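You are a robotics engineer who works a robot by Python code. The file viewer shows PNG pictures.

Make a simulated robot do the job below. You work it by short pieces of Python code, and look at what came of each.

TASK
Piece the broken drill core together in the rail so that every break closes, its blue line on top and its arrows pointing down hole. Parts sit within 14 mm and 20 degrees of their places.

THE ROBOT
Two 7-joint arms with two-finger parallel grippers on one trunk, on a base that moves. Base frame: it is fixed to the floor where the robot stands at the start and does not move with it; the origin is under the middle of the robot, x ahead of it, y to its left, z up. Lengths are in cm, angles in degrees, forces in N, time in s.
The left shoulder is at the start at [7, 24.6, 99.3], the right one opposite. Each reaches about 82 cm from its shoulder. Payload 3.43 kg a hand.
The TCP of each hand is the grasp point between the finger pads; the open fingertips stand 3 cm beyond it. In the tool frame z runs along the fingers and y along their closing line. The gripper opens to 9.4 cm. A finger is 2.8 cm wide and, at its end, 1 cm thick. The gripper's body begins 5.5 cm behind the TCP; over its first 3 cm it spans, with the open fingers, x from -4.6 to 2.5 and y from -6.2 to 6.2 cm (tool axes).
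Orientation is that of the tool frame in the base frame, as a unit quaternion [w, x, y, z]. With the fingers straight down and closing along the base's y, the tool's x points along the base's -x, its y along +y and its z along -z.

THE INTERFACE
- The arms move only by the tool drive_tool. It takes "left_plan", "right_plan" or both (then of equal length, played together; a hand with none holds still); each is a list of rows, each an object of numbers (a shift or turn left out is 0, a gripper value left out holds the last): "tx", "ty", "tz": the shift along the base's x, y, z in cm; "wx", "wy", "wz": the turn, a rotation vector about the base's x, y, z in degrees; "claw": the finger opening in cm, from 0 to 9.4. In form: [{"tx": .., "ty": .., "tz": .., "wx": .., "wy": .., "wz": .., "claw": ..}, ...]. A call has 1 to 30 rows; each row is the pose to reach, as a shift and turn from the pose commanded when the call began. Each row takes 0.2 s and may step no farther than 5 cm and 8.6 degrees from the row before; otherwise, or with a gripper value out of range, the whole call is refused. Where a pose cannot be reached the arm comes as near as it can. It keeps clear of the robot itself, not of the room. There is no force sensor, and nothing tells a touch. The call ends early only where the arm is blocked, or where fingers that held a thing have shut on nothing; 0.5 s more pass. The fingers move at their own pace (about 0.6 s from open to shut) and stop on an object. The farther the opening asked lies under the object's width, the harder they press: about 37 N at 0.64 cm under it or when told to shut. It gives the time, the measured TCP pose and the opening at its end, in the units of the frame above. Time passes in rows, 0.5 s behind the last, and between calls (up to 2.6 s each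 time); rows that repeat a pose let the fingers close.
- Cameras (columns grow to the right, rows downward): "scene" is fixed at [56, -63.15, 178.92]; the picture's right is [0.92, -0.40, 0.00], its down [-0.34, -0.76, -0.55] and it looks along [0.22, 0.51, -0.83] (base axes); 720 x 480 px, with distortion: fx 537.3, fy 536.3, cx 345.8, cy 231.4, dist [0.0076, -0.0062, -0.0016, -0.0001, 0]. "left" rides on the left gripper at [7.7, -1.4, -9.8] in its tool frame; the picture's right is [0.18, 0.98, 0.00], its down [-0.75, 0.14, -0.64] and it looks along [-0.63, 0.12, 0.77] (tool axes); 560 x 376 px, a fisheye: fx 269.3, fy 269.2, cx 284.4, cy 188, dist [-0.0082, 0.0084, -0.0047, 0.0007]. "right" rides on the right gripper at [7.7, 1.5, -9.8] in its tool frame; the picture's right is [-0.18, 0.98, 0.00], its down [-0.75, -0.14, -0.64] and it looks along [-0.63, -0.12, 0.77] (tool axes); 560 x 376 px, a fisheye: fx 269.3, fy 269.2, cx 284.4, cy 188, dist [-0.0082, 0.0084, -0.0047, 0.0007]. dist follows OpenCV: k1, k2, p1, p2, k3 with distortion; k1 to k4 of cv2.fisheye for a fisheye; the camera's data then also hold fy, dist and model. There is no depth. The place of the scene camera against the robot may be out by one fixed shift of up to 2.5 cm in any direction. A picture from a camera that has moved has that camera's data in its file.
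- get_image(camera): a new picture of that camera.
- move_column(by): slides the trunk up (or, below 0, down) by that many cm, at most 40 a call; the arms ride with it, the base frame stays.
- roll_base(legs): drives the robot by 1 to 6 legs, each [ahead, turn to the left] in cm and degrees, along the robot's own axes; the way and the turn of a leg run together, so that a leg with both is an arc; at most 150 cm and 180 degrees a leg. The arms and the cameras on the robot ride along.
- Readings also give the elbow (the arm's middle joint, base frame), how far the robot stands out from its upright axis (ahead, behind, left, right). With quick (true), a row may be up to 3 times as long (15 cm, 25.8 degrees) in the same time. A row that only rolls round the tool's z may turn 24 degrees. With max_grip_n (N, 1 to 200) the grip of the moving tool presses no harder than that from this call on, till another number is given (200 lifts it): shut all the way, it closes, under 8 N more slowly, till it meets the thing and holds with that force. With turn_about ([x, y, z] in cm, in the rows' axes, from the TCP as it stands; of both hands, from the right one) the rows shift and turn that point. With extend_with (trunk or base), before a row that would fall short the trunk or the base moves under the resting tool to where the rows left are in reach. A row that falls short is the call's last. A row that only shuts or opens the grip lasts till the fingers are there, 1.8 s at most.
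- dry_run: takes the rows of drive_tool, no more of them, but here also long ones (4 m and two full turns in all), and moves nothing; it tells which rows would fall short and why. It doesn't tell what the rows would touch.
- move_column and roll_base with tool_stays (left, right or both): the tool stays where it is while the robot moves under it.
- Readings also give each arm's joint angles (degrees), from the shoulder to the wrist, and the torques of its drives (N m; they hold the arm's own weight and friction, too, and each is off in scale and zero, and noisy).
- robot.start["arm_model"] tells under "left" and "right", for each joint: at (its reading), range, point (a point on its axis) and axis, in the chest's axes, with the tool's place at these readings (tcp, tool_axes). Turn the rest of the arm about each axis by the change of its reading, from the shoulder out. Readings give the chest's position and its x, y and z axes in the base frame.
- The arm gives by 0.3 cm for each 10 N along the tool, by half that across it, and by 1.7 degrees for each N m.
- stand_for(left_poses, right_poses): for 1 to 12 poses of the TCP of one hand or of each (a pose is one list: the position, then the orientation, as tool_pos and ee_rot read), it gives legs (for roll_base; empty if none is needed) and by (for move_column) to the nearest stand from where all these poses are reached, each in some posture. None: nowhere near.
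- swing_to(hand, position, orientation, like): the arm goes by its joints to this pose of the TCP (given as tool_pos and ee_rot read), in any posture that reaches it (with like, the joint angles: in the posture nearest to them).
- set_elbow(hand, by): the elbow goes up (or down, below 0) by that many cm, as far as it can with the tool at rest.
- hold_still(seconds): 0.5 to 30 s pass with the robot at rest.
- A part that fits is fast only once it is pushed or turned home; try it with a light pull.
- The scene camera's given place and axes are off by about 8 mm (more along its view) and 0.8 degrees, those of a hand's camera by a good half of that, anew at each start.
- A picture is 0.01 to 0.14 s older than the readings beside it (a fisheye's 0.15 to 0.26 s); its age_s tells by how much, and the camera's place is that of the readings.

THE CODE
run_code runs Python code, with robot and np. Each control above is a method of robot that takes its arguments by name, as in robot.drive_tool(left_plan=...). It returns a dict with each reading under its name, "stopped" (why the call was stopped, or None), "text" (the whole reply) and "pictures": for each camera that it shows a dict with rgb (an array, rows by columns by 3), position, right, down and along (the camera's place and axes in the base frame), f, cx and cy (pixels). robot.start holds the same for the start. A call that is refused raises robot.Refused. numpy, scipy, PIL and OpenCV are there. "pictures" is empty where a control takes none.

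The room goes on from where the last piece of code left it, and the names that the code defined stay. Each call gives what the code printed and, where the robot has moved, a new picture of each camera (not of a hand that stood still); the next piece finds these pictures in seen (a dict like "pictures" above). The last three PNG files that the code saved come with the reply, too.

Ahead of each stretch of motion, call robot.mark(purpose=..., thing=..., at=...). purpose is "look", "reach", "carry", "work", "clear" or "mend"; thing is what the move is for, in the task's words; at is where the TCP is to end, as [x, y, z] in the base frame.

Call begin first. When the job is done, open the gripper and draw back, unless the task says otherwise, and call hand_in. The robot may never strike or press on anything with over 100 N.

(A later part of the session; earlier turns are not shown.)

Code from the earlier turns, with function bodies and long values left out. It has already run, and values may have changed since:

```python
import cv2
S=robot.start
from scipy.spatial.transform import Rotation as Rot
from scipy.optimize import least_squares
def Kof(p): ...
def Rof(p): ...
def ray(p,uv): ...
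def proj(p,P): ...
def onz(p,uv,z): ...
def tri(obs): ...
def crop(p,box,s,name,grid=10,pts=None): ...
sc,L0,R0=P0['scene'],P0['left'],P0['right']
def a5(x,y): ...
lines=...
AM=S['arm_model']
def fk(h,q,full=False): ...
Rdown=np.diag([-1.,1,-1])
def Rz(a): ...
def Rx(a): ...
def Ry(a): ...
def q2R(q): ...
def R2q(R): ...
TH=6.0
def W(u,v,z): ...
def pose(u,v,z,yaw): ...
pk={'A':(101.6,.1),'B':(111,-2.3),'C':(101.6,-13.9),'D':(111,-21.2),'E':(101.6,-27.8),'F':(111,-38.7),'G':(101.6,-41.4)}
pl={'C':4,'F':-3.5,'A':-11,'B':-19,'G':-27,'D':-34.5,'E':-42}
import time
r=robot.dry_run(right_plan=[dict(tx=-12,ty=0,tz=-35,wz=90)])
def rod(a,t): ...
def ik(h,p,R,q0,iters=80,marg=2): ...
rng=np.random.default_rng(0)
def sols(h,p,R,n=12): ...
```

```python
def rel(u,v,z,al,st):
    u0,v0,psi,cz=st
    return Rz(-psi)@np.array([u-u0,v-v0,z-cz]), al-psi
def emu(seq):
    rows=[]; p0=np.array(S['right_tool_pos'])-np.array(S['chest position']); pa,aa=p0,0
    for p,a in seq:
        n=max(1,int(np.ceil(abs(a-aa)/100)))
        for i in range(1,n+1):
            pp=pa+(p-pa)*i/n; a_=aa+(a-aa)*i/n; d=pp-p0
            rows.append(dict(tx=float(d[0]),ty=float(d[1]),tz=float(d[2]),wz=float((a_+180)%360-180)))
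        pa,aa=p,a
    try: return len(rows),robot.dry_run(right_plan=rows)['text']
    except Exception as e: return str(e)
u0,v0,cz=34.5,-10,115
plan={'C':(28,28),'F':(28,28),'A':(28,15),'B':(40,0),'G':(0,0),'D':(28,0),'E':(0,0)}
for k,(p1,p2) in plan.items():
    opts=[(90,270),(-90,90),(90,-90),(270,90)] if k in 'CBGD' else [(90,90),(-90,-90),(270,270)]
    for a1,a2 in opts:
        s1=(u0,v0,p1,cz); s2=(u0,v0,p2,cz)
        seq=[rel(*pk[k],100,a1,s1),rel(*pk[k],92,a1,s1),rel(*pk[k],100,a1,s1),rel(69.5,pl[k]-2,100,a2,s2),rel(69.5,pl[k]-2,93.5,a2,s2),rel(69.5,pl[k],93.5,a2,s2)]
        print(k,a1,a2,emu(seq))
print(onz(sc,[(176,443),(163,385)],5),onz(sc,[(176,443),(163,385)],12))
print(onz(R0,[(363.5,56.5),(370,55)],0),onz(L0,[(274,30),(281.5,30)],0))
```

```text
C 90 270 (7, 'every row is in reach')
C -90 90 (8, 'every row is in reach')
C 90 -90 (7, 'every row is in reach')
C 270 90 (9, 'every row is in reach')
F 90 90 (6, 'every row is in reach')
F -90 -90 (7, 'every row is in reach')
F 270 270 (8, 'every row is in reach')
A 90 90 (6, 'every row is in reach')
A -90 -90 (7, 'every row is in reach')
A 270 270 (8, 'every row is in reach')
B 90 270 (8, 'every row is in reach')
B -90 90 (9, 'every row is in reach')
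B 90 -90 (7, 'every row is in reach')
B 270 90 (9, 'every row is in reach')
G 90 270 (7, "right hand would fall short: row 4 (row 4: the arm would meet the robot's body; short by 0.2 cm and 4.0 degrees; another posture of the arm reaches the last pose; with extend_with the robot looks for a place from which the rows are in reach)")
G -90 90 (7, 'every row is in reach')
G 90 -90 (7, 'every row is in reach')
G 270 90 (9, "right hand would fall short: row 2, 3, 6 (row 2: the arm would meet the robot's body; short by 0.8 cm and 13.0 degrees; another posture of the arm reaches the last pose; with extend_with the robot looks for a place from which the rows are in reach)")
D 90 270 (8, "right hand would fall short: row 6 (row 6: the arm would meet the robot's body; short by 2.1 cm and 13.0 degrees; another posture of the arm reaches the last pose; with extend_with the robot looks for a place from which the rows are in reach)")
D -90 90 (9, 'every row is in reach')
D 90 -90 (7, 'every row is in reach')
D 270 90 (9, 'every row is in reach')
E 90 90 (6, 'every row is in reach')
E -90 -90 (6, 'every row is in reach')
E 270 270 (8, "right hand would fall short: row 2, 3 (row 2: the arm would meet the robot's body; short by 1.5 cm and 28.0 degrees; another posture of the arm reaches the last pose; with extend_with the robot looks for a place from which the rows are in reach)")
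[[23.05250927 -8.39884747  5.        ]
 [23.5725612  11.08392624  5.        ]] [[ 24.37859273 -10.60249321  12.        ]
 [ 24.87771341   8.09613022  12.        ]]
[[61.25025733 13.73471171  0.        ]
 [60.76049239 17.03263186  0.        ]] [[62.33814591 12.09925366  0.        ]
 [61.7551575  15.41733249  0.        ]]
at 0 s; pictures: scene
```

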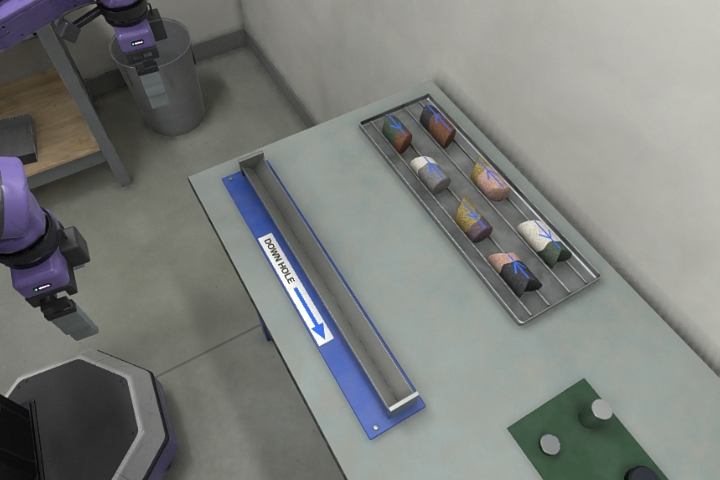

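```python
np.set_printoptions(suppress=True,linewidth=160,precision=2)
def show(p,a,n=30):
    ss=sols('right',p,Rz(a)@Rdown,n); out=[]
    for q in ss:
        if q[5]<0: out.append(np.r_[q,fk('right',q,True)[2][3]])
    out.sort(key=lambda r:r[8])
    for o in out[::max(1,len(out)//4)]: print('    ',o.round(0))
for k in 'CFABG':
    p1,p2=plan[k]
    for a in (90,-90):
        print(k,'pick',a); show(*rel(*pk[k],93,a,(u0,v0,p1,cz)))
        print(k,'place',a); show(*rel(69.5,pl[k],93.5,a,(u0,v0,p2,cz)))
```

```text
C pick 90
     [110.  50.  55.  80. -48. -88. -12.  27. -45.   5.]
     [ -64.  133. -134.   80.  -44.  -83.  -16.   27.  -44.    7.]
     [122.  42.  34.  80. -37. -76. -21.  27. -43.  10.]
     [128.  -1. -18.  80.  35. -60. -69.  31. -25.  16.]
     [  53.  -17. -142.   80. -160. -153.  -34.   31.  -18.  -15.]
C place 90
     [ 98.  31.  78. 119. -58. -96.  55.  33. -37.   3.]
     [  61.   28.  112.  119.  -56. -139.   75.   31.  -36.  -12.]
     [  58.   26.  115.  119.  -55. -144.   77.   31.  -35.  -13.]
     [  50.   22.  122.  119.  -46. -162.   89.   29.  -33.  -17.]
     [137.  10.  45. 119. -39. -53.  26.  28. -28.  20.]
     [138.   9.  43. 119. -37. -52.  24.  28. -27.  20.]
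C pick -90
     [ -64.  133. -134.   80.  -44.  -83.  164.   27.  -44.    7.]
     [  52.   43.  145.   80.  -70. -139. -170.   26.  -43.  -12.]
     [  52.   43.  145.   80.  -70. -139. -170.   26.  -43.  -12.]
     [120. -17. -39.  80.  69. -71.  99.  33. -18.  12.]
C place -90
     [  91.   32.   85.  119.  -59. -103. -122.   33.  -37.    0.]
     [  50.   22.  122.  119.  -46. -162.  -91.   29.  -33.  -17.]
     [153. -11.  32. 119.  -0. -38. 170.  22. -18.  24.]
     [159. -21.  29. 119.  22. -38. 152.  19. -13.  24.]
     [159. -21.  29. 119.  23. -38. 152.  19. -13.  24.]
F pick 90
     [  79.   62.  104.   46.  -62. -109.  -44.   23.  -49.   -2.]
     [  64.   58.  136.   46.  -75. -119.  -40.   23.  -48.   -6.]
     [113.  55.  33.  46. -28. -88. -57.  24. -47.   5.]
     [118.  41.  -3.  46.   6. -78. -72.  28. -44.   8.]
     [  81.   13. -101.   46.  143. -114.  -83.   34.  -34.   -4.]
F place 90
     [ 96.  46.  79. 133. -61. -99.  55.  29. -44.   2.]
     [  59.   43.  114.  133.  -56. -134.   71.   27.  -42.  -11.]
     [  43.   36.  128.  133.  -43. -162.   89.   25.  -40.  -17.]
     [ -52.  145. -129.  133.  -57.  -70.   41.   28.  -39.   14.]
     [ -52.  145. -129.  133.  -57.  -70.   41.   28.  -39.   14.]
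F pick -90
     [105.  60.  54.  46. -40. -94. 128.  24. -48.   3.]
     [  64.   22. -136.   46. -162. -134.  119.   31.  -37.  -10.]
     [102.  17. -59.  46.  83. -89.  88.  34. -36.   4.]
     [101.  17. -61.  46.  86. -90.  88.  34. -35.   4.]
     [101.  16. -62.  46.  88. -91.  88.  34. -35.   4.]
     [100.  16. -64.  46.  90. -92.  88.  34. -35.   3.]
     [ 95.  14. -74.  46. 104. -97.  89.  34. -34.   1.]
F place -90
     [  87.   47.   88.  133.  -60. -107. -122.   29.  -44.   -1.]
     [ -64.  139. -119.  133.  -59.  -82. -133.   29.  -42.    9.]
     [ -52.  145. -129.  133.  -57.  -70. -139.   28.  -39.   14.]
     [158.  -2.  28. 133. -11. -32. 170.  20. -22.  26.]
     [167. -21.  24. 133.  36. -34. 131.  16. -13.  25.]
     [167. -21.  24. 133.  37. -34. 130.  15. -13.  25.]
A pick 90
     [  93.   30.   79.   60.  -52. -100.   -2.   34.  -36.    1.]
     [  73.   27.  118.   60.  -71. -122.    7.   33.  -35.   -7.]
     [107.  23.  49.  60. -33. -84. -13.  34. -34.   6.]
     [  64.   20.  138.   60.  -82. -135.   10.   33.  -33.  -10.]
A place 90
     [  64.   43.  109.  133.  -57. -129.   57.   28.  -42.   -9.]
     [ -64.  140. -118.  133.  -59.  -81.   36.   29.  -41.    9.]
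     [117.  40.  61. 133. -59. -81.  35.  29. -41.   9.]
     [124.  36.  55. 133. -58. -73.  31.  29. -40.  13.]
A pick -90
     [  65.   22.  134.   60.  -80. -132. -170.   33.  -33.  -10.]
     [109.  22.  45.  60. -30. -82. 166.  34. -33.   7.]
     [119.  -0.   4.  60.  15. -70. 141.  34. -24.  11.]
     [118. -12. -15.  60.  41. -72. 130.  34. -20.  11.]
     [115. -18. -26.  60.  56. -75. 125.  33. -17.  10.]
A place -90
     [ 111.   42.   66.  133.  -60.  -86. -142.   29.  -42.    7.]
     [ -64.  140. -118.  133.  -59.  -81. -144.   29.  -41.    9.]
     [155.   4.  31. 133. -23. -35. 170.  22. -25.  25.]
     [168. -21.  25. 133.  36. -34. 119.  15. -13.  25.]
     [168. -21.  25. 133.  37. -34. 119.  15. -13.  25.]
B pick 90
     [  83.   43.   99.   47.  -62. -109.  -12.   30.  -42.   -2.]
     [  66.   35.  142.   47.  -85. -127.   -7.   30.  -40.   -8.]
     [  65.   35.  145.   47.  -87. -128.   -7.   31.  -40.   -8.]
     [114.  20.  -0.  47.  13. -77. -43.  33. -35.   8.]
     [113.  14. -13.  47.  30. -77. -49.  34. -32.   8.]
     [  77.   -5. -112.   47.  154. -118.  -48.   36.  -25.   -5.]
B place 90
     [102.  41.  74. 130. -60. -94.  25.  30. -42.   4.]
     [  52.   36.  120.  130.  -52. -147.   51.   28.  -40.  -14.]
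     [ -60.  145. -122.  130.  -57.  -76.   17.   30.  -39.   11.]
     [  45.   32.  126.  130.  -43. -162.   61.   26.  -38.  -17.]
     [124.  32.  54. 130. -56. -72.  14.  29. -38.  13.]
     [126.  32.  53. 130. -55. -70.  13.  29. -38.  14.]
     [155.  -1.  30. 130. -14. -35. -33.  21. -22.  25.]
B pick -90
     [112.  28.  17.  47.  -5. -80. 144.  32. -37.   7.]
     [  65.    4. -145.   47. -161. -134.  151.   34.  -29.  -10.]
     [ 99.  -4. -61.  47.  90. -92. 120.  36. -25.   3.]
     [  92.   -6.  -79.   47.  113. -101.  121.   36.  -24.    0.]
B place -90
     [ 104.   41.   72.  130.  -60.  -92. -156.   30.  -41.    5.]
     [  50.   35.  122.  130.  -50. -150. -127.   27.  -39.  -15.]
     [ -60.  145. -122.  130.  -57.  -76. -163.   30.  -39.   11.]
     [147.  12.  36. 130. -37. -44. 170.  25. -29.  23.]
     [165. -21.  25. 130.  33. -35. 108.  16. -13.  25.]
G pick 90
     [  89.   28.   84.   41.  -53. -103.  -45.   34.  -36.   -1.]
     [  84.   28.   99.   41.  -63. -109.  -42.   34.  -36.   -2.]
     [  70.   20.  144.   41.  -93. -127.  -39.   34.  -33.   -7.]
     [106.  -5. -32.  41.  58. -84. -83.  36. -24.   5.]
G place 90
     [107.  59.  68. 136. -61. -94.  14.  24. -48.   4.]
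     [ -47.  132. -138.  136.  -58.  -73.    4.   24.  -45.   13.]
     [  33.   45.  141.  136.  -42. -162.   50.   21.  -44.  -17.]
     [161.  -1.  15. 136.  -1. -29. -60.  19. -23.  26.]
G pick -90
     [  74.   24.  129.   41.  -82. -121.  141.   34.  -34.   -6.]
     [108.   0. -17.  41.  40. -82. 101.  35. -26.   6.]
     [105.  -6. -35.  41.  62. -85.  97.  36. -23.   5.]
     [100. -11. -53.  41.  83. -91.  95.  36. -21.   3.]
     [  76.  -12. -122.   41.  162. -120.  108.   35.  -21.   -6.]
     [  92.  -15.  -77.   41.  111. -100.   96.   36.  -20.    0.]
G place -90
     [  91.   61.   84.  136.  -61. -104. -162.   24.  -48.   -0.]
     [149.  30.  27. 136. -49. -51. 169.  23. -38.  21.]
     [163. -10.  13. 136.  20. -30. 102.  18. -19.  26.]
     [166. -21.  11. 136.  45. -35.  84.  16. -14.  25.]
at 0 s; pictures: none, as the robot has not moved
```

```python
PIC={'s0':sc,'l0':L0,'r0':R0}; RD={'0':S}
def snap(tag,r,cams=('scene','left','right')):
    RD[tag]=r
    for c in cams:
        g=robot.get_image(camera=c); PIC[c[0]+tag]=g['pictures'][c]
robot.mark(purpose='reach',thing='grey-white core piece',at=[102.5,-3.5,92.5])
r=robot.move_column(by=16); print(r['text'])
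snap('1',r)
for k in('l1','r1'): print({a:b for a,b in PIC[k].items() if a in('position','right','down','along','age_s')})
```

```text
t: 2.4
left_tool_pos: [55.37, 15.57, 133.41]
left_ee_rot: [0.0, 0.001, 1.0, 0.002]
left_finger_gap: 9.41
left_joint angles: [143.6, -2.8, 19.8, 31.9, 49.5, -147.4, 73.4]
left_joint torques: [15.33, 2.31, 0.48, -6.28, 0.03, 0.13, -0.13]
left_elbow: [26.69, 22.18, 137.28]
right_tool_pos: [37.36, -20.03, 132.59]
right_ee_rot: [0.001, -0.001, 1.0, 0.001]
right_finger_gap: 9.4
right_joint angles: [169.6, 36.6, 50.4, 92.8, 19.0, -136.7, 94.1]
right_joint torques: [9.35, -3.67, 4.94, -6.14, 0.07, -0.09, -0.04]
right_elbow: [13.3, -40.1, 139.52]
trunk travel left (down, up): [-73.3, 10.7]
robot x, y, heading: [0.2, 0.23, 0.0]
stands out: [60.9, 27.2, 30.9, 48.1]
chest position: [0.04, 0.15, 115.38]
chest axes: [[1.0, 0.0, 0.0004], [0.0, 1.0, 0.0002], [-0.0004, -0.0002, 1.0]]
{'position': array([ 47.67,  14.09, 143.27]), 'right': array([-0.18,  0.98,  0.  ]), 'down': array([0.75, 0.14, 0.64]), 'along': array([ 0.63,  0.12, -0.77]), 'age_s': 0.217}
{'position': array([ 29.69, -18.72, 142.46]), 'right': array([0.18, 0.98, 0.  ]), 'down': array([ 0.75, -0.14,  0.64]), 'along': array([ 0.63, -0.12, -0.77]), 'age_s': 0.194}
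at 2 s; pictures: scene, right, left
```

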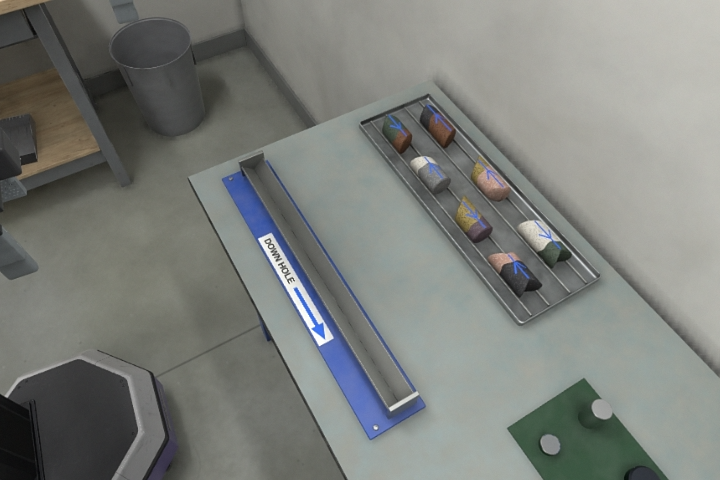

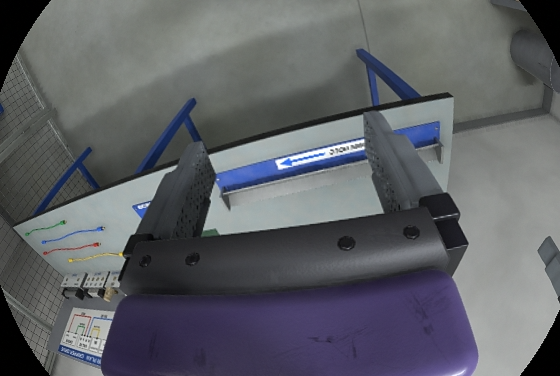

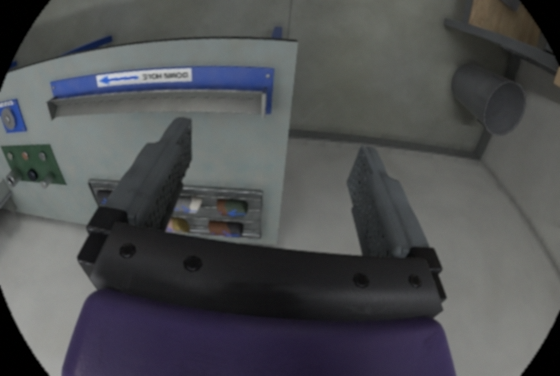

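```python
def sim(legs,x=0,y=0,h=0):
    for d,t in legs:
        for i in range(100):
            h+=t/200; x+=d/100*np.cos(np.radians(h)); y+=d/100*np.sin(np.radians(h)); h+=t/200
    return np.array([x,y,h])
sol=least_squares(lambda z:sim([[4,z[0]],[z[1],0],[3,34-z[0]]])[:2]-[35.2,-6.5],[-12,28]).x
legs=[[4,round(float(sol[0]),1)],[round(float(sol[1]),1),0],[3,round(float(34-sol[0]),1)]]; print(legs)
r=robot.roll_base(legs=legs); print(r['text'])
snap('2',r)
```

```text
[[4, -13.1], [29.1, 0], [3, 47.1]]
t: 7.5
left_tool_pos: [70.89, 38.33, 133.43]
left_ee_rot: [0.0, -0.301, 0.954, 0.0]
left_finger_gap: 9.41
left_joint angles: [143.9, -2.7, 19.8, 32.2, 49.4, -147.3, 73.4]
left_joint torques: [14.78, 1.59, -0.37, -6.02, 0.0, 0.12, -0.07]
left_elbow: [42.94, 26.85, 137.07]
right_tool_pos: [76.73, -1.27, 132.61]
right_ee_rot: [0.001, -0.304, 0.953, 0.001]
right_finger_gap: 9.4
right_joint angles: [169.7, 36.4, 50.1, 92.5, 19.3, -136.9, 93.9]
right_joint torques: [8.99, -2.77, 5.2, -5.88, -0.03, 0.06, -0.06]
right_elbow: [68.54, -31.07, 139.38]
trunk travel left (down, up): [-73.3, 10.7]
robot x, y, heading: [34.64, -6.07, 35.3]
stands out: [60.8, 27.2, 30.9, 48.1]
chest position: [34.65, -6.32, 115.4]
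chest axes: [[0.8165, 0.5773, 0.0001], [-0.5773, 0.8165, 0.0008], [0.0004, -0.0007, 1.0]]
at 7 s; pictures: scene, right, left
```

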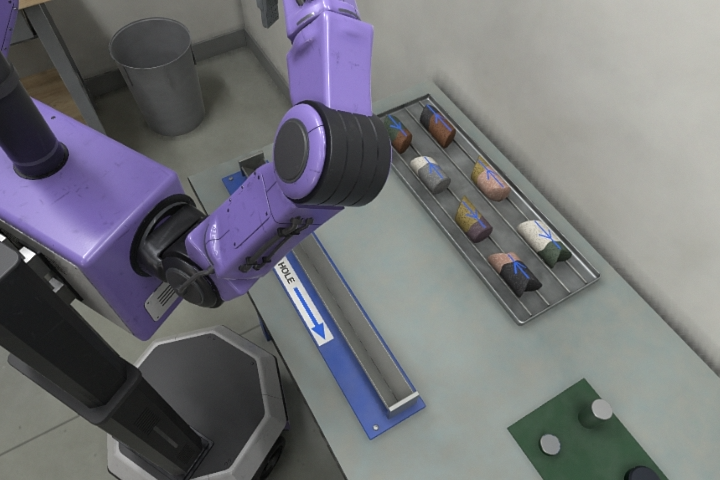

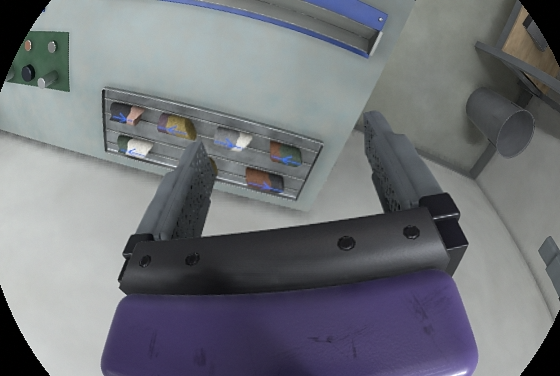

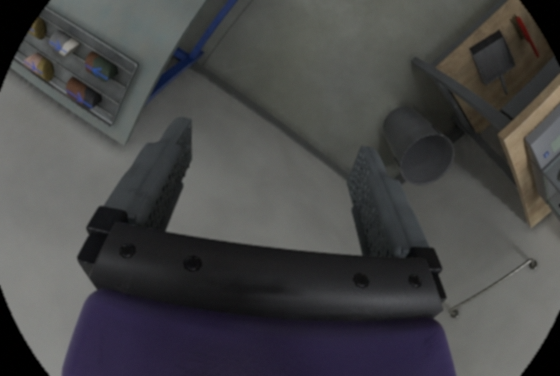

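```python
crop(PIC['r2'],(90,75,220,185),10,'a.png',10)
crop(PIC['r2'],(205,105,335,215),10,'b.png',10)
crop(PIC['r2'],(290,0,420,75),10,'c.png',10)
```

```text
at 7 s; pictures: a.png, b.png, c.png
```

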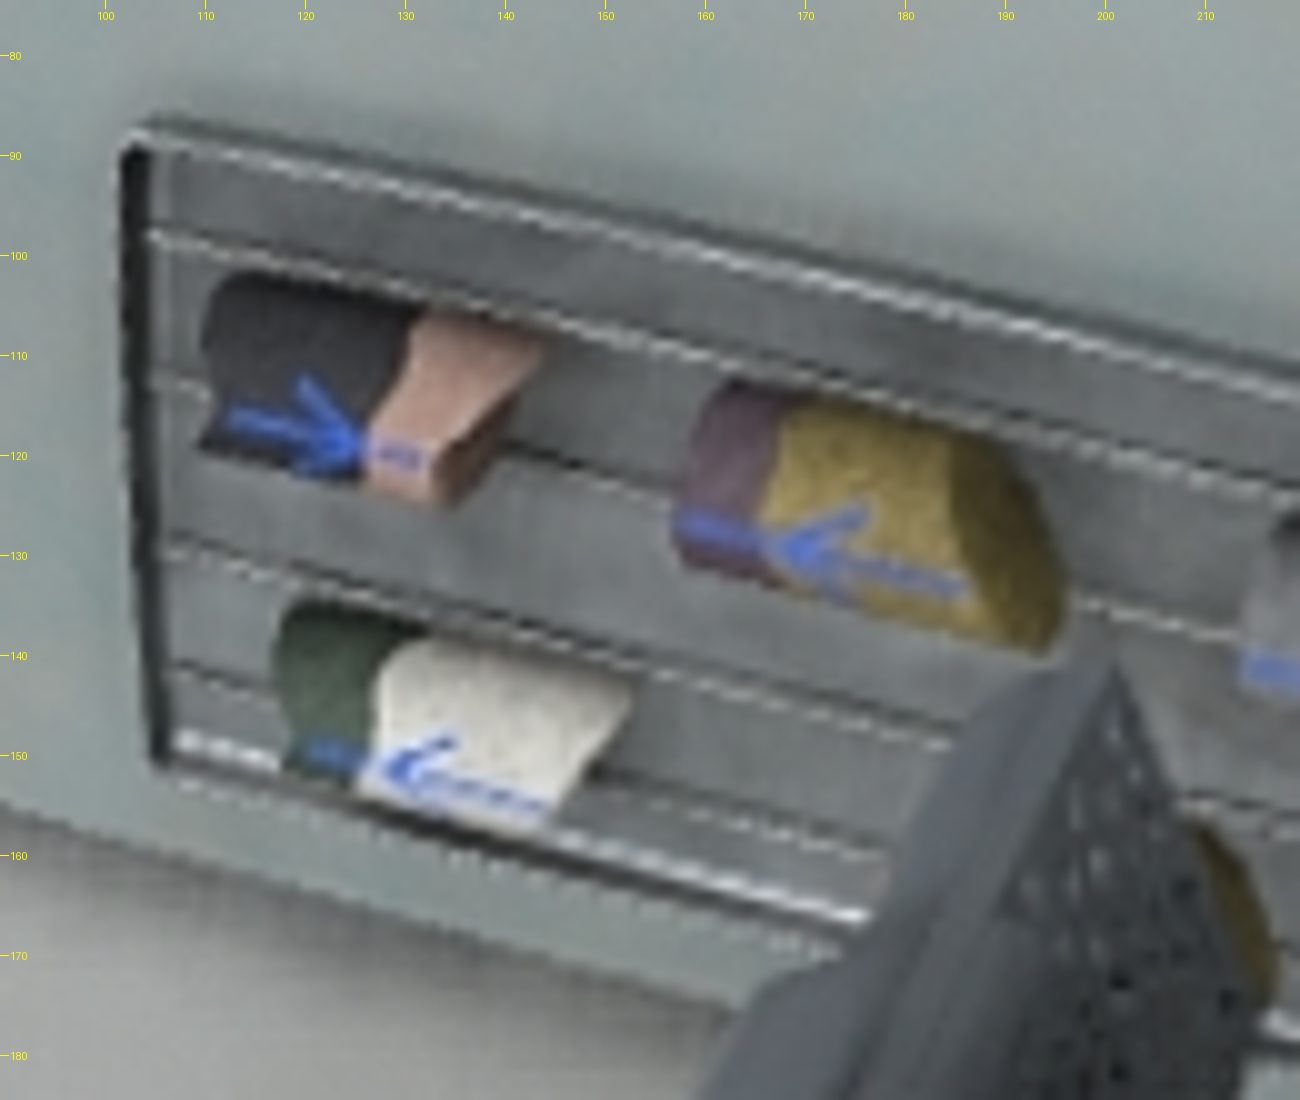

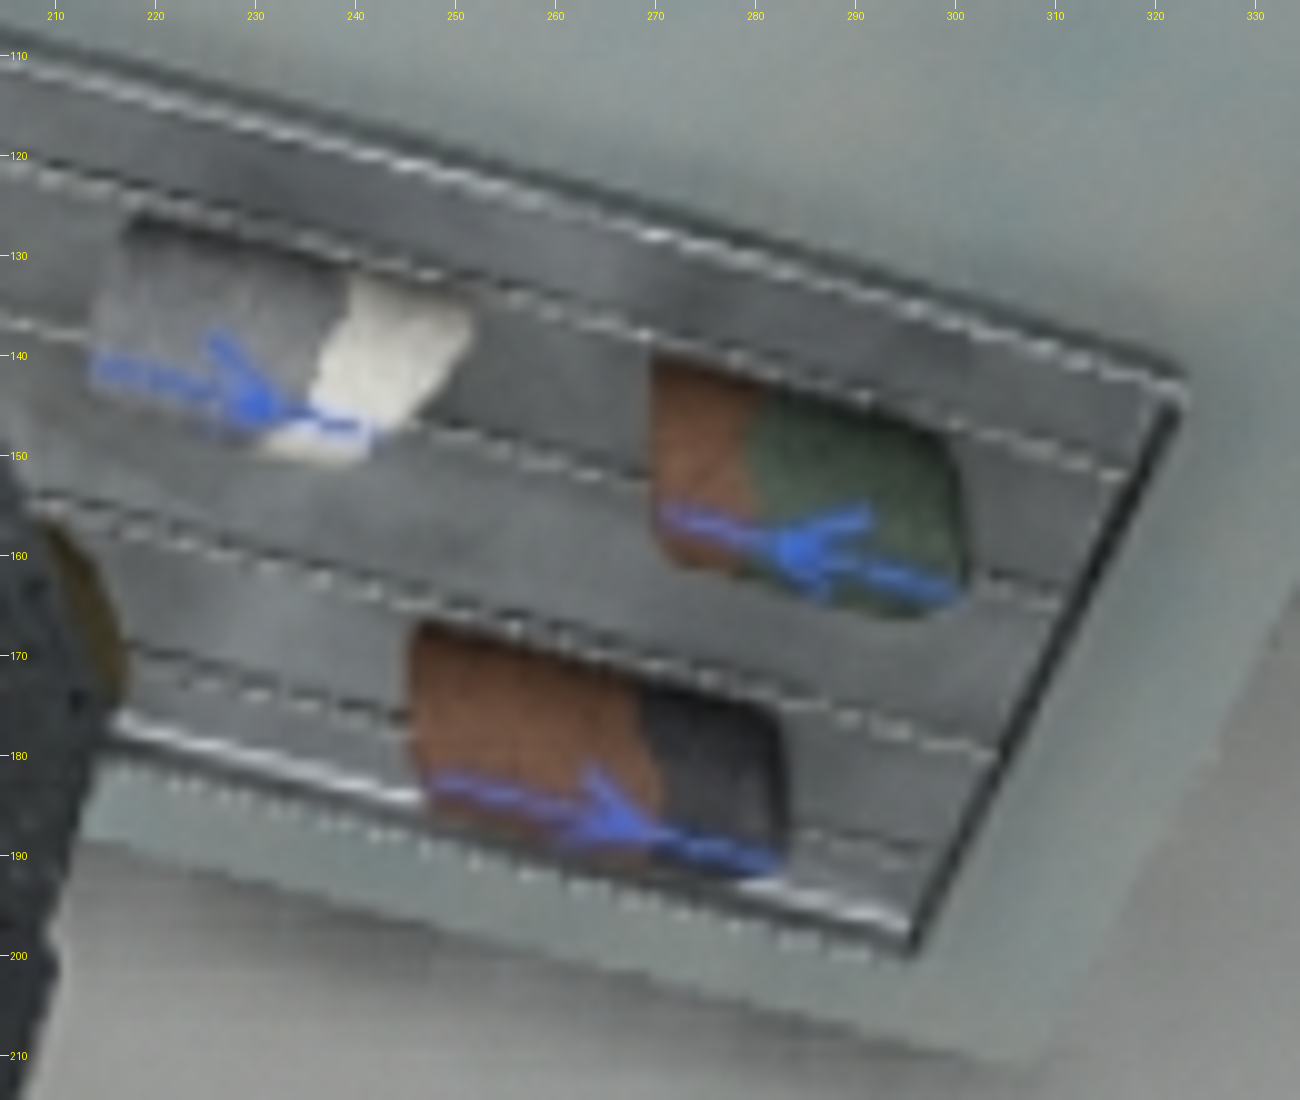

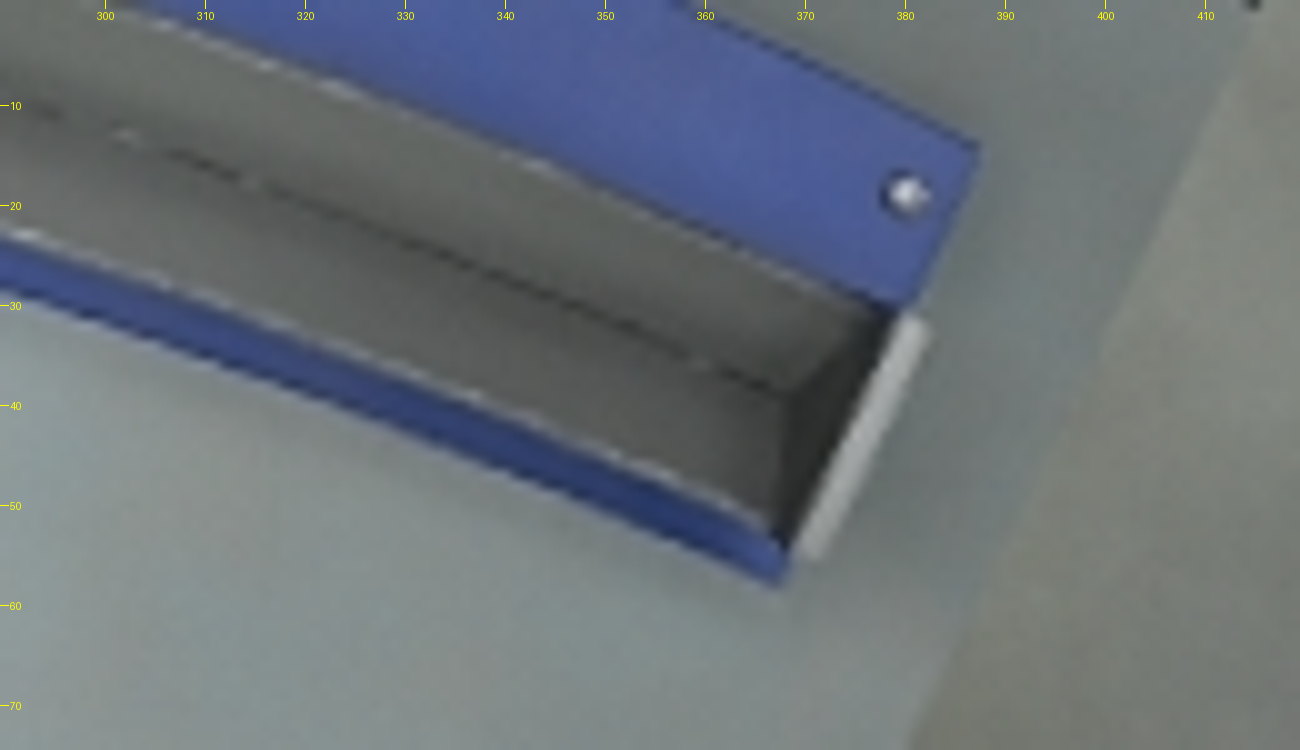

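```python
crop(PIC['r1'],(205,85,465,220),5,'a.png',10)
crop(PIC['l1'],(40,30,310,130),5,'b.png',10)
crop(PIC['l1'],(40,150,310,260),5,'c.png',10)
```

```text
at 7 s; pictures: a.png, b.png, c.png
```

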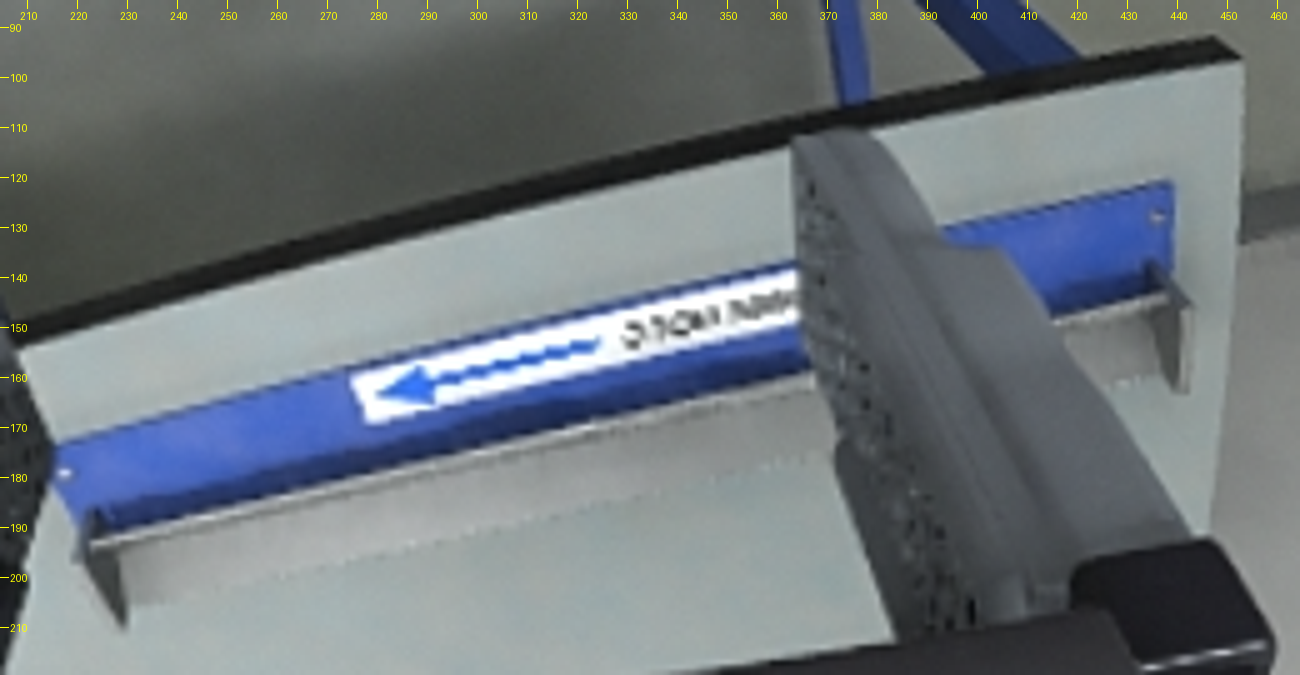

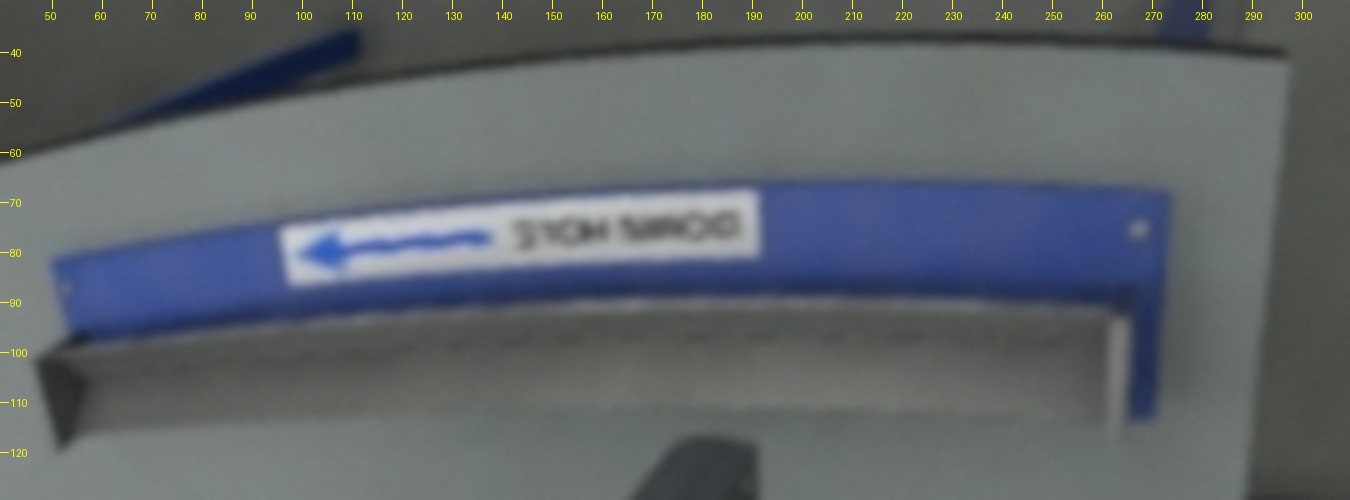

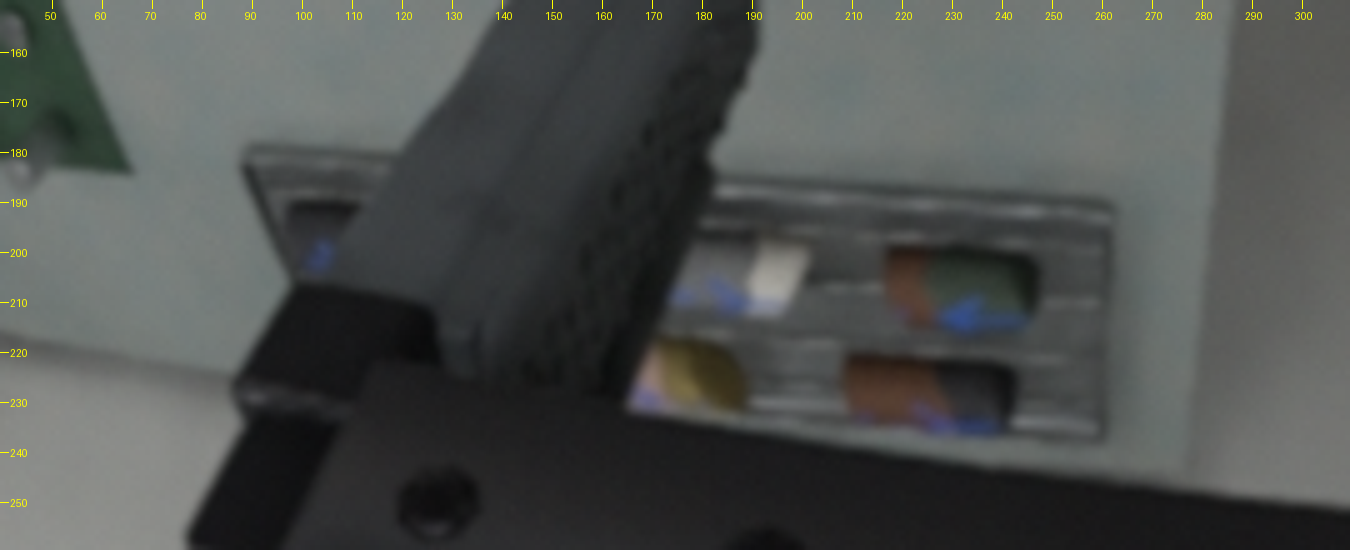

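```python
OBS={
'tablecorner':dict(s0=(187.8,176.7),l0=(302,55.6),r0=(487.8,126.2),r1=(452.8,96.2),l1=(297.3,41.6)),
'tablefar':dict(s0=(433.5,78.5),r2=(308,211.5),l1=(277,244)),
'plate_un':dict(s0=(221.3,178),l0=(270.5,90.8),r0=(470,155.4),r1=(439.3,121),l1=(273.7,67.6),r2=(387.7,14.3)),
'plate_uf':dict(s0=(266.8,159.3),l0=(267.3,148.8),l1=(270.7,113.3),r2=(367.6,58.5)),
'plate_dn':dict(s0=(370,439.3),l0=(11.8,106.3),l1=(50,81.5)),
'plate_df':dict(s0=(425.5,405.3)),
'screw_u':dict(s0=(230.2,178.0),l0=(262.3,101.5),r0=(465.6,163.8),r1=(435.8,128),l1=(267.2,75.4),r2=(380.1,18.8)),
'screw_d':dict(s0=(375.3,426.9),r1=(217.6,179),l1=(52.8,87),l0=(14.3,113)),
'stop_un':dict(s0=(238.3,161.6),l0=(254.5,128),r0=(472,186.8),r1=(441.3,146),r2=(379.9,30.7),l1=(261.3,92.6)),
'stop_uf':dict(s0=(263,152),l0=(253.6,157.5),r0=(467.5,205),r1=(439.7,163.2),r2=(368.5,54.4),l1=(260.3,116.8)),
'stop_dn':dict(s0=(388.2,407.7),r1=(221.3,196.3),l1=(47,101.3),l0=(7,132)),
'stop_df':dict(s0=(416.5,390.5),r1=(229.6,210.8),l1=(52,120),l0=(15,151.5)),
'V_ub':dict(s0=(253.7,168.5),r2=(367.8,38.9)),
'V_un':dict(s0=(241.7,166.5),r2=(377,31)),
'V_uf':dict(s0=(262.8,158.2),r2=(366.8,52.2)),
'lab_dn':dict(s0=(319,345.75),l0=(55.5,100.3),r0=(272,202.7),r1=(274.2,159.6),l1=(95.3,75.3)),
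'lab_df':dict(s0=(333.25,337.5),l0=(59.3,114),r0=(276.3,213),r1=(277.7,169.4),l1=(97.5,86.7)),
'lab_un':dict(s0=(257.5,237.75),l0=(163.3,91.6),l1=(190.9,67.2)),
'lab_uf':dict(s0=(271,232.25),l0=(165.3,108),l1=(191.7,80.7)),
'tray_un':dict(s0=a5(48,217),l0=(258,233.5),r2=(323.3,143.5),l1=(262,191.5)),
'tray_dn':dict(s0=a5(850,1220),l0=(63.5,215),r2=(101.8,88),l1=(88,181)),
'tray_uf':dict(s0=a5(393,68),r2=(295.8,201),l1=(260.3,238)),
'tray_df':dict(s0=a5(1251,977),r2=(104.5,151.8)),
'green':dict(s0=(584,378),l0=(43,215),l1=(66,184.3),r2=(69.8,91.8)),
'A0':dict(s0=a5(195,176),r2=(300.5,164.3)),'A1':dict(s0=a5(282,279),r2=(270.7,155.7)),
'B0':dict(s0=a5(505,251),r2=(247.5,182.3)),'B1':dict(s0=a5(386,123),r2=(282.7,191)),
'C0':dict(s0=a5(463,493),r2=(213.5,141)),'C1':dict(s0=a5(375,383),r2=(242.7,148)),
'E0':dict(s0=a5(565,607),r2=(186.3,133.3)),'E1':dict(s0=a5(675,737),r2=(157,126.3)),
'F0':dict(s0=a5(926,704),r2=(144.8,155.3)),'F1':dict(s0=a5(1052,843),r2=(119.8,149.3)),
'G0':dict(s0=a5(893,991),r2=(112,115.8)),'G1':dict(s0=a5(792,872),r2=(132.2,120.4)),
}
EDGE=[('Vn','s0',(360,362.5)),('Vn','s0',(386.3,405)),('Vf','s0',(393.3,361.7)),('Vf','s0',(411.5,391)),('Vb','s0',(378.8,371.3)),('Vb','s0',(396.5,399.5)),
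('Vn','r2',(323.3,8.4)),('Vn','r2',(343.6,16.3)),('Vf','r2',(292,22.8)),('Vf','r2',(348,44.6)),('Vb','r2',(334,25)),('Vb','r2',(309.3,15.5)),
('Vn','r1',(223,193.3)),('Vn','r1',(290,177.6)),('Vn','r1',(364,160.3)),('Vn','r1',(432,145)),('Vf','r1',(250,202)),('Vf','r1',(360,177)),('Vf','r1',(430,161))]
RP0=dict(x=68.2,y=13.5,th=6,z=87,L=59,pn=-6.8,pf=3.4,pe=2.1,sa=-5.2,sb=1,sc=.3,sw=2.75,sh=5.2,vb=.6,vw=2.4,vh=3,ln=-6.5,lf=-3.5,l0=-16,l1=-42)
def railpt(P,a,b,c): return np.array([P['x'],P['y'],P['z']])+Rz(P['th'])@np.array([a,b,c])
def railpts(P):
    L=P['L']; R=Rz(P['th']); o=np.array([P['x'],P['y'],P['z']])
    d=dict(plate_un=(P['pn'],P['pe'],0),plate_uf=(P['pf'],P['pe'],0),plate_dn=(P['pn'],-L-P['pe'],0),plate_df=(P['pf'],-L-P['pe'],0),
    screw_u=(P['sa'],P['sb'],P['sc']),screw_d=(P['sa'],-L-P['sb'],P['sc']),stop_un=(-P['sw'],0,P['sh']),stop_uf=(P['sw'],0,P['sh']),stop_dn=(-P['sw'],-L,P['sh']),stop_df=(P['sw'],-L,P['sh']),
    V_ub=(0,0,P['vb']),V_un=(-P['vw'],0,P['vh']),V_uf=(P['vw'],0,P['vh']),lab_dn=(P['ln'],P['l1'],0),lab_df=(P['lf'],P['l1'],0),lab_un=(P['ln'],P['l0'],0),lab_uf=(P['lf'],P['l0'],0))
    return {k:o+R@np.array(v) for k,v in d.items()}
def adj(p,c,n=None):
    R=Rof(p); q=dict(p); pos=p['position']+R@c[:3]; R=R@rod(np.radians(c[3:6]),1)
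    if n is not None: pos=pos+n[:3]; R=rod(np.radians(n[3:]),1)@R
    q['position']=pos; q['right'],q['down'],q['along']=R.T; return q
def linedist(p,uv,o,d):
    r=ray(p,uv)[0]; n=np.cross(o-p['position'],d); n/=np.linalg.norm(n); return r@n*p['f']
def bundle(verbose=True):
    global CAL,RP,PTS,CP
    rk=list(RP0); fixed=railpts(RP0); free=[k for k in OBS if k not in fixed and len(OBS[k])>1]
    pics=sorted({a for v in OBS.values() for a in v}|{e[1] for e in EDGE}); hp=[a for a in pics if a[0]!='s']
    x0=np.r_[np.zeros(18+6*len(hp)),[RP0[k] for k in rk],np.concatenate([tri([(PIC[a],uv) for a,uv in OBS[k].items()])[0] for k in free])]
    def un(x):
        cal=dict(s=x[:6],l=x[6:12],r=x[12:18]); i=18; nz={a:x[i+6*j:i+6*j+6] for j,a in enumerate(hp)}; i+=6*len(hp)
        P=dict(zip(rk,x[i:i+len(rk)])); i+=len(rk); pts=railpts(P); pts.update({k:x[i+3*j:i+3*j+3] for j,k in enumerate(free)})
        return cal,nz,P,pts,{a:adj(PIC[a],cal[a[0]],nz.get(a)) for a in pics}
    byp={a:[k for k in OBS if a in OBS[k] and (k in fixed or k in free)] for a in pics}
    def res(x):
        cal,nz,P,pts,cp=un(x); o=[]
        for a in pics:
            if not byp[a]: continue
            X=np.array([pts[k] for k in byp[a]]); sg=np.hypot(.4,.04*cp[a]['f']/np.linalg.norm(X-cp[a]['position'],axis=1))
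            o.append(((proj(cp[a],X)-[OBS[k][a] for k in byp[a]])/sg[:,None]).ravel())
        d=Rz(P['th'])[:,1]
        o.append([linedist(cp[a],uv,pts['V_u'+e[1]],d)/.5 for e,a,uv in EDGE])
        o.append(cal['s']/[1.5,1.5,1.5,.7,.7,.7]); o+= [cal[h]/[.3,.3,.4,.35,.35,.35] for h in 'lr']
        o+=[nz[a]/[.08,.08,.08,.12,.12,.12] for a in hp]
        zs=np.array([pts[k][2] for k in free if len(k)==2]); o.append((zs-zs.mean())/.05)
        zs=np.array([pts[k][2] for k in free if k[:5]=='tray_']); o.append((zs-zs.mean())/.05)
        o.append([(pts['tablecorner'][2]-pts['tablefar'][2])/.05])
        return np.concatenate(o)
    s=least_squares(res,x0,loss='soft_l1',f_scale=1.5)
    CAL,nz,RP,PTS,CP=un(s.x); sd=np.sqrt(np.diag(np.linalg.inv(s.jac.T@s.jac)))
    if verbose:
        print('cost',s.cost,len(s.fun),len(x0)); print(CAL); print('sd r',sd[12:18]); i=18+6*len(hp)
        print({k:(round(float(RP[k]),2),round(float(sd[i+j]),2)) for j,k in enumerate(rk)})
        for a in hp: print(a,nz[a])
        for k in free: print(k,PTS[k],Rz(-TH)@PTS[k])
        for a in pics:
            for k in byp[a]:
                e=proj(CP[a],PTS[k])[0]-OBS[k][a]
                if np.abs(e).max()>1.1: print('res',a,k,e)
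bundle()
```

```text
cost 72.73645721844963 314 125
{'s': array([ 0.99,  1.16,  1.32, -0.06,  0.35, -0.08]), 'l': array([ 0.47, -0.01,  0.46,  0.05,  0.07,  0.1 ]), 'r': array([-0.11,  0.28, -0.17, -0.17, -0.73,  0.17])}
sd r [0.26 0.28 0.32 0.2  0.21 0.19]
{'x': (69.79, 0.29), 'y': (13.97, 0.26), 'th': (5.79, 0.23), 'z': (85.43, 0.4), 'L': (59.01, 0.3), 'pn': (-7.04, 0.06), 'pf': (3.98, 0.06), 'pe': (1.93, 0.04), 'sa': (-5.3, 0.05), 'sb': (0.74, 0.05), 'sc': (0.25, 0.09), 'sw': (2.76, 0.03), 'sh': (4.9, 0.07), 'vb': (0.96, 0.16), 'vw': (2.48, 0.03), 'vh': (3.3, 0.1), 'ln': (-6.68, 0.06), 'lf': (-3.56, 0.06), 'l0': (-16.3, 0.1), 'l1': (-42.78, 0.22)}
l0 [-0.03  0.03  0.02  0.02 -0.03  0.01]
l1 [ 0.04 -0.   -0.03 -0.01  0.04 -0.01]
r0 [-0.   -0.03 -0.01 -0.01  0.04 -0.1 ]
r1 [ 0.02 -0.01 -0.02 -0.07 -0.02 -0.  ]
r2 [-0.03  0.02  0.05  0.06 -0.    0.05]
tablecorner [56.06 19.07 84.6 ] [57.74 13.11 84.6 ]
tablefar [121.13  25.76  84.58] [123.16  12.96  84.58]
tray_un [96.68 17.48 86.35] [97.98  7.28 86.35]
tray_dn [102.61 -40.2   86.38] [ 97.84 -50.7   86.38]
tray_uf [116.55  19.63  86.4 ] [117.96   7.34  86.4 ]
tray_df [122.33 -38.09  86.4 ] [117.67 -50.67  86.4 ]
green [107.54 -53.16  85.05] [101.39 -64.11  85.05]
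A0 [102.39  13.84  90.01] [103.27   3.06  90.01]
A1 [103.05   6.48  90.02] [103.16  -4.33  90.02]
B0 [112.93   4.1   90.01] [112.74  -7.73  90.01]
B1 [111.94  13.38  90.01] [112.73   1.61  90.01]
C0 [104.45  -7.27  90.02] [103.12 -18.15  90.02]
C1 [103.84  -0.38  90.  ] [103.23 -11.24  90.  ]
E0 [105.16 -14.07  90.01] [103.12 -24.98  90.01]
E1 [105.85 -21.41  90.03] [103.03 -32.36  90.03]
F0 [115.79 -23.89  89.99] [112.66 -35.86  89.99]
F1 [116.49 -31.29  90.01] [112.58 -43.29  90.01]
G0 [107.18 -34.25  90.02] [103.02 -45.27  90.02]
G1 [106.62 -28.38  90.01] [103.07 -39.37  90.01]
res l0 tray_un [-0.12  2.17]
res r2 tablefar [-0.64  1.15]
res r2 green [-1.32 -0.18]
res s0 tablefar [-1.31 -0.08]
at 7 s; pictures: none, as the robot has not moved
```

```python
CMD={}
def setcmd(r): CMD['p']=np.array(r['right_tool_pos'],float); CMD['R']=q2R(r['right_ee_rot']); 
def yawof(R):
    M=R@Rdown.T; return np.degrees(np.arctan2(M[1,0]-M[0,1],M[0,0]+M[1,1]))
def dense(P,rad):
    P=[np.array(p,float) for p in P]; out=[P[0]]
    for i in range(1,len(P)-1):
        a,b,c=P[i-1],P[i],P[i+1]; la,lc=np.linalg.norm(b-a),np.linalg.norm(c-b)
        r=rad[i-1] if np.ndim(rad) else rad
        s=b+(a-b)*min(r/la,.5); e=b+(c-b)*min(r/lc,.5)
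        for t in np.linspace(0,1,20): out.append((1-t)**2*s+2*t*(1-t)*b+t*t*e)
    out.append(P[-1]); out=np.array(out); s=np.r_[0,np.cumsum(np.linalg.norm(np.diff(out,axis=0),axis=1)+1e-9)]
    ss=np.linspace(0,s[-1],600); return np.c_[[np.interp(ss,s,out[:,k]) for k in range(3)]].T,ss
def mkrows(wps,yaw=None,claw=None,v=4.5,rad=4,y0=0,y1=0,acc=1.6,cwin=(0,1)):
    p0=CMD['p']; a0=yawof(CMD['R']); a1=a0 if yaw is None else yaw
    Q,s=dense([p0]+list(wps),rad); f=np.clip((s-y0)/(s[-1]-y0-y1),0,1); A=a0+(a1-a0)*f
    ds=np.diff(s); sm=(s[1:]+s[:-1])/2; vv=np.minimum(v,np.sqrt(2*acc*np.minimum(sm,s[-1]-sm)))
    da=np.abs(np.diff(A)); am=np.cumsum(da)-da/2; ww=np.minimum(8.3,np.sqrt(2*6*np.maximum(np.minimum(am,da.sum()-am),1e-6)))
    T=np.r_[0,np.cumsum(np.maximum(ds/vv,da/ww))]; n=int(np.ceil(T[-1])); tt=np.arange(1,n+1)/n*T[-1]
    tilt=Rot.from_matrix((Rz(a0)@Rdown).T@CMD['R']).as_rotvec(); rows=[]
    for i,t in enumerate(tt):
        p=np.array([np.interp(t,T,Q[:,k]) for k in range(3)]); a=np.interp(t,T,A); ff=np.interp(t,T,f)
        R=CMD['R'] if yaw is None else Rz(a)@Rdown@rod(tilt*(1-ff),1)
        w=Rot.from_matrix(R@CMD['R'].T).as_rotvec(degrees=True); d=p-p0
        row=dict(zip(('tx','ty','tz','wx','wy','wz'),[round(float(x),3) for x in np.r_[d,w]]))
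        if claw is not None and (i+1)/n>cwin[0]: row['claw']=claw
        rows.append(row)
    return rows,p,R
def brief(r):
    R=q2R(r['right_ee_rot']); print('t',r['t'],'stopped',r['stopped'],'pos',r['right_tool_pos'],'cmd',CMD['p'],'yaw %.2f'%yawof(R),'tilt',np.degrees(R[:2,2]),'gap',r['right_finger_gap'],'\n  q',r['right_joint angles'],'tq',r['right_joint torques'],'elbow',r['right_elbow'],'chest',r['chest position'])
def go(wps,dry=False,grip=None,pre=None,**kw):
    global last
    rows,p,R=mkrows(wps,**kw)
    if pre: rows=pre+rows
    t=robot.dry_run(right_plan=rows)['text']
    if dry or 'every row is in reach' not in t:
        print(len(rows),t)
        if dry: return
        raise RuntimeError('not in reach')
    r=robot.drive_tool(right_plan=rows,**({'max_grip_n':grip} if grip else {})); last=r
    if r['stopped']: setcmd(r); print(r['text']); raise RuntimeError('stopped')
    CMD['p']=p; CMD['R']=R; brief(r); return r
setcmd(RD['2'])
pC=(PTS['C0']+PTS['C1'])/2
robot.mark(purpose='reach',thing='grey-white core piece',at=[float(pC[0]),float(pC[1]),90.0])
r=go([[pC[0],pC[1],99]],yaw=5.7-90,claw=7.2)
snap('3',r)
```

```text
t 11.4 stopped None pos [104.22, -3.76, 98.98] cmd [104.15  -3.83  99.  ] yaw -84.32 tilt [-0.08 -0.08] gap 7.18 
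  q [130.3, 38.8, 25.8, 75.5, -25.5, -81.1, 153.4] tq [16.88, -5.37, 6.2, -5.04, 0.02, -0.05, -0.03] elbow [80.19, -25.01, 128.26] chest [34.53, -6.29, 115.27]
at 11 s; pictures: scene, right
```

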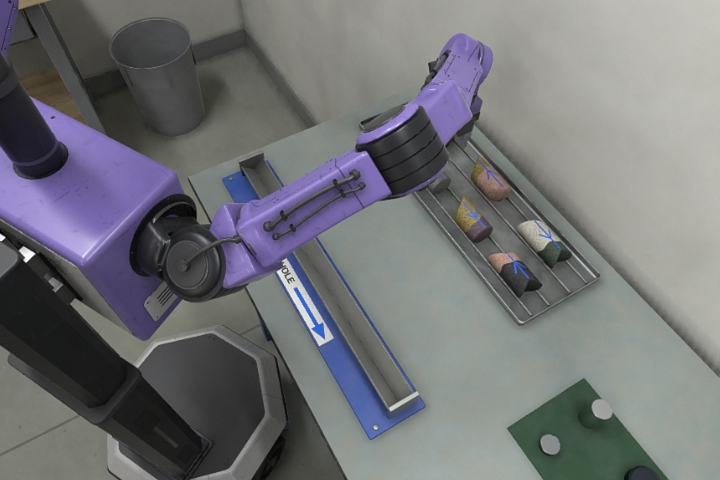

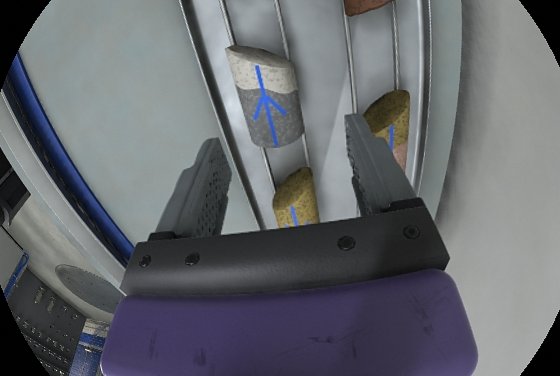

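```python
def cam(k): return CP[k] if k in CP else adj(PIC[k],CAL[k[0]])
def tips(r,w=1.4):
    R=q2R(r['right_ee_rot']); g=r['right_finger_gap']/2
    return [np.array(r['right_tool_pos'])+R@[a,s*(g+t),3] for s in(-1,1) for a,t in((w,0),(-w,0),(w,1))]
c=cam('r3'); pp=proj(c,[PTS[k] for k in('C0','C1','E0')]+tips(RD['3'])); print(pp)
crop(PIC['r3'],(185,25,335,180),8,'a.png',10,pp)
crop(PIC['r3'],(255,75,425,235),8,'b.png',10,pp)
```

```text
[[296.27 141.67]
 [279.86  59.76]
 [308.46 201.65]
 [222.5  132.28]
 [236.94 171.48]
 [206.39 135.83]
 [351.69 109.97]
 [354.62 153.11]
 [369.61 107.73]]
at 11 s; pictures: a.png, b.png
```

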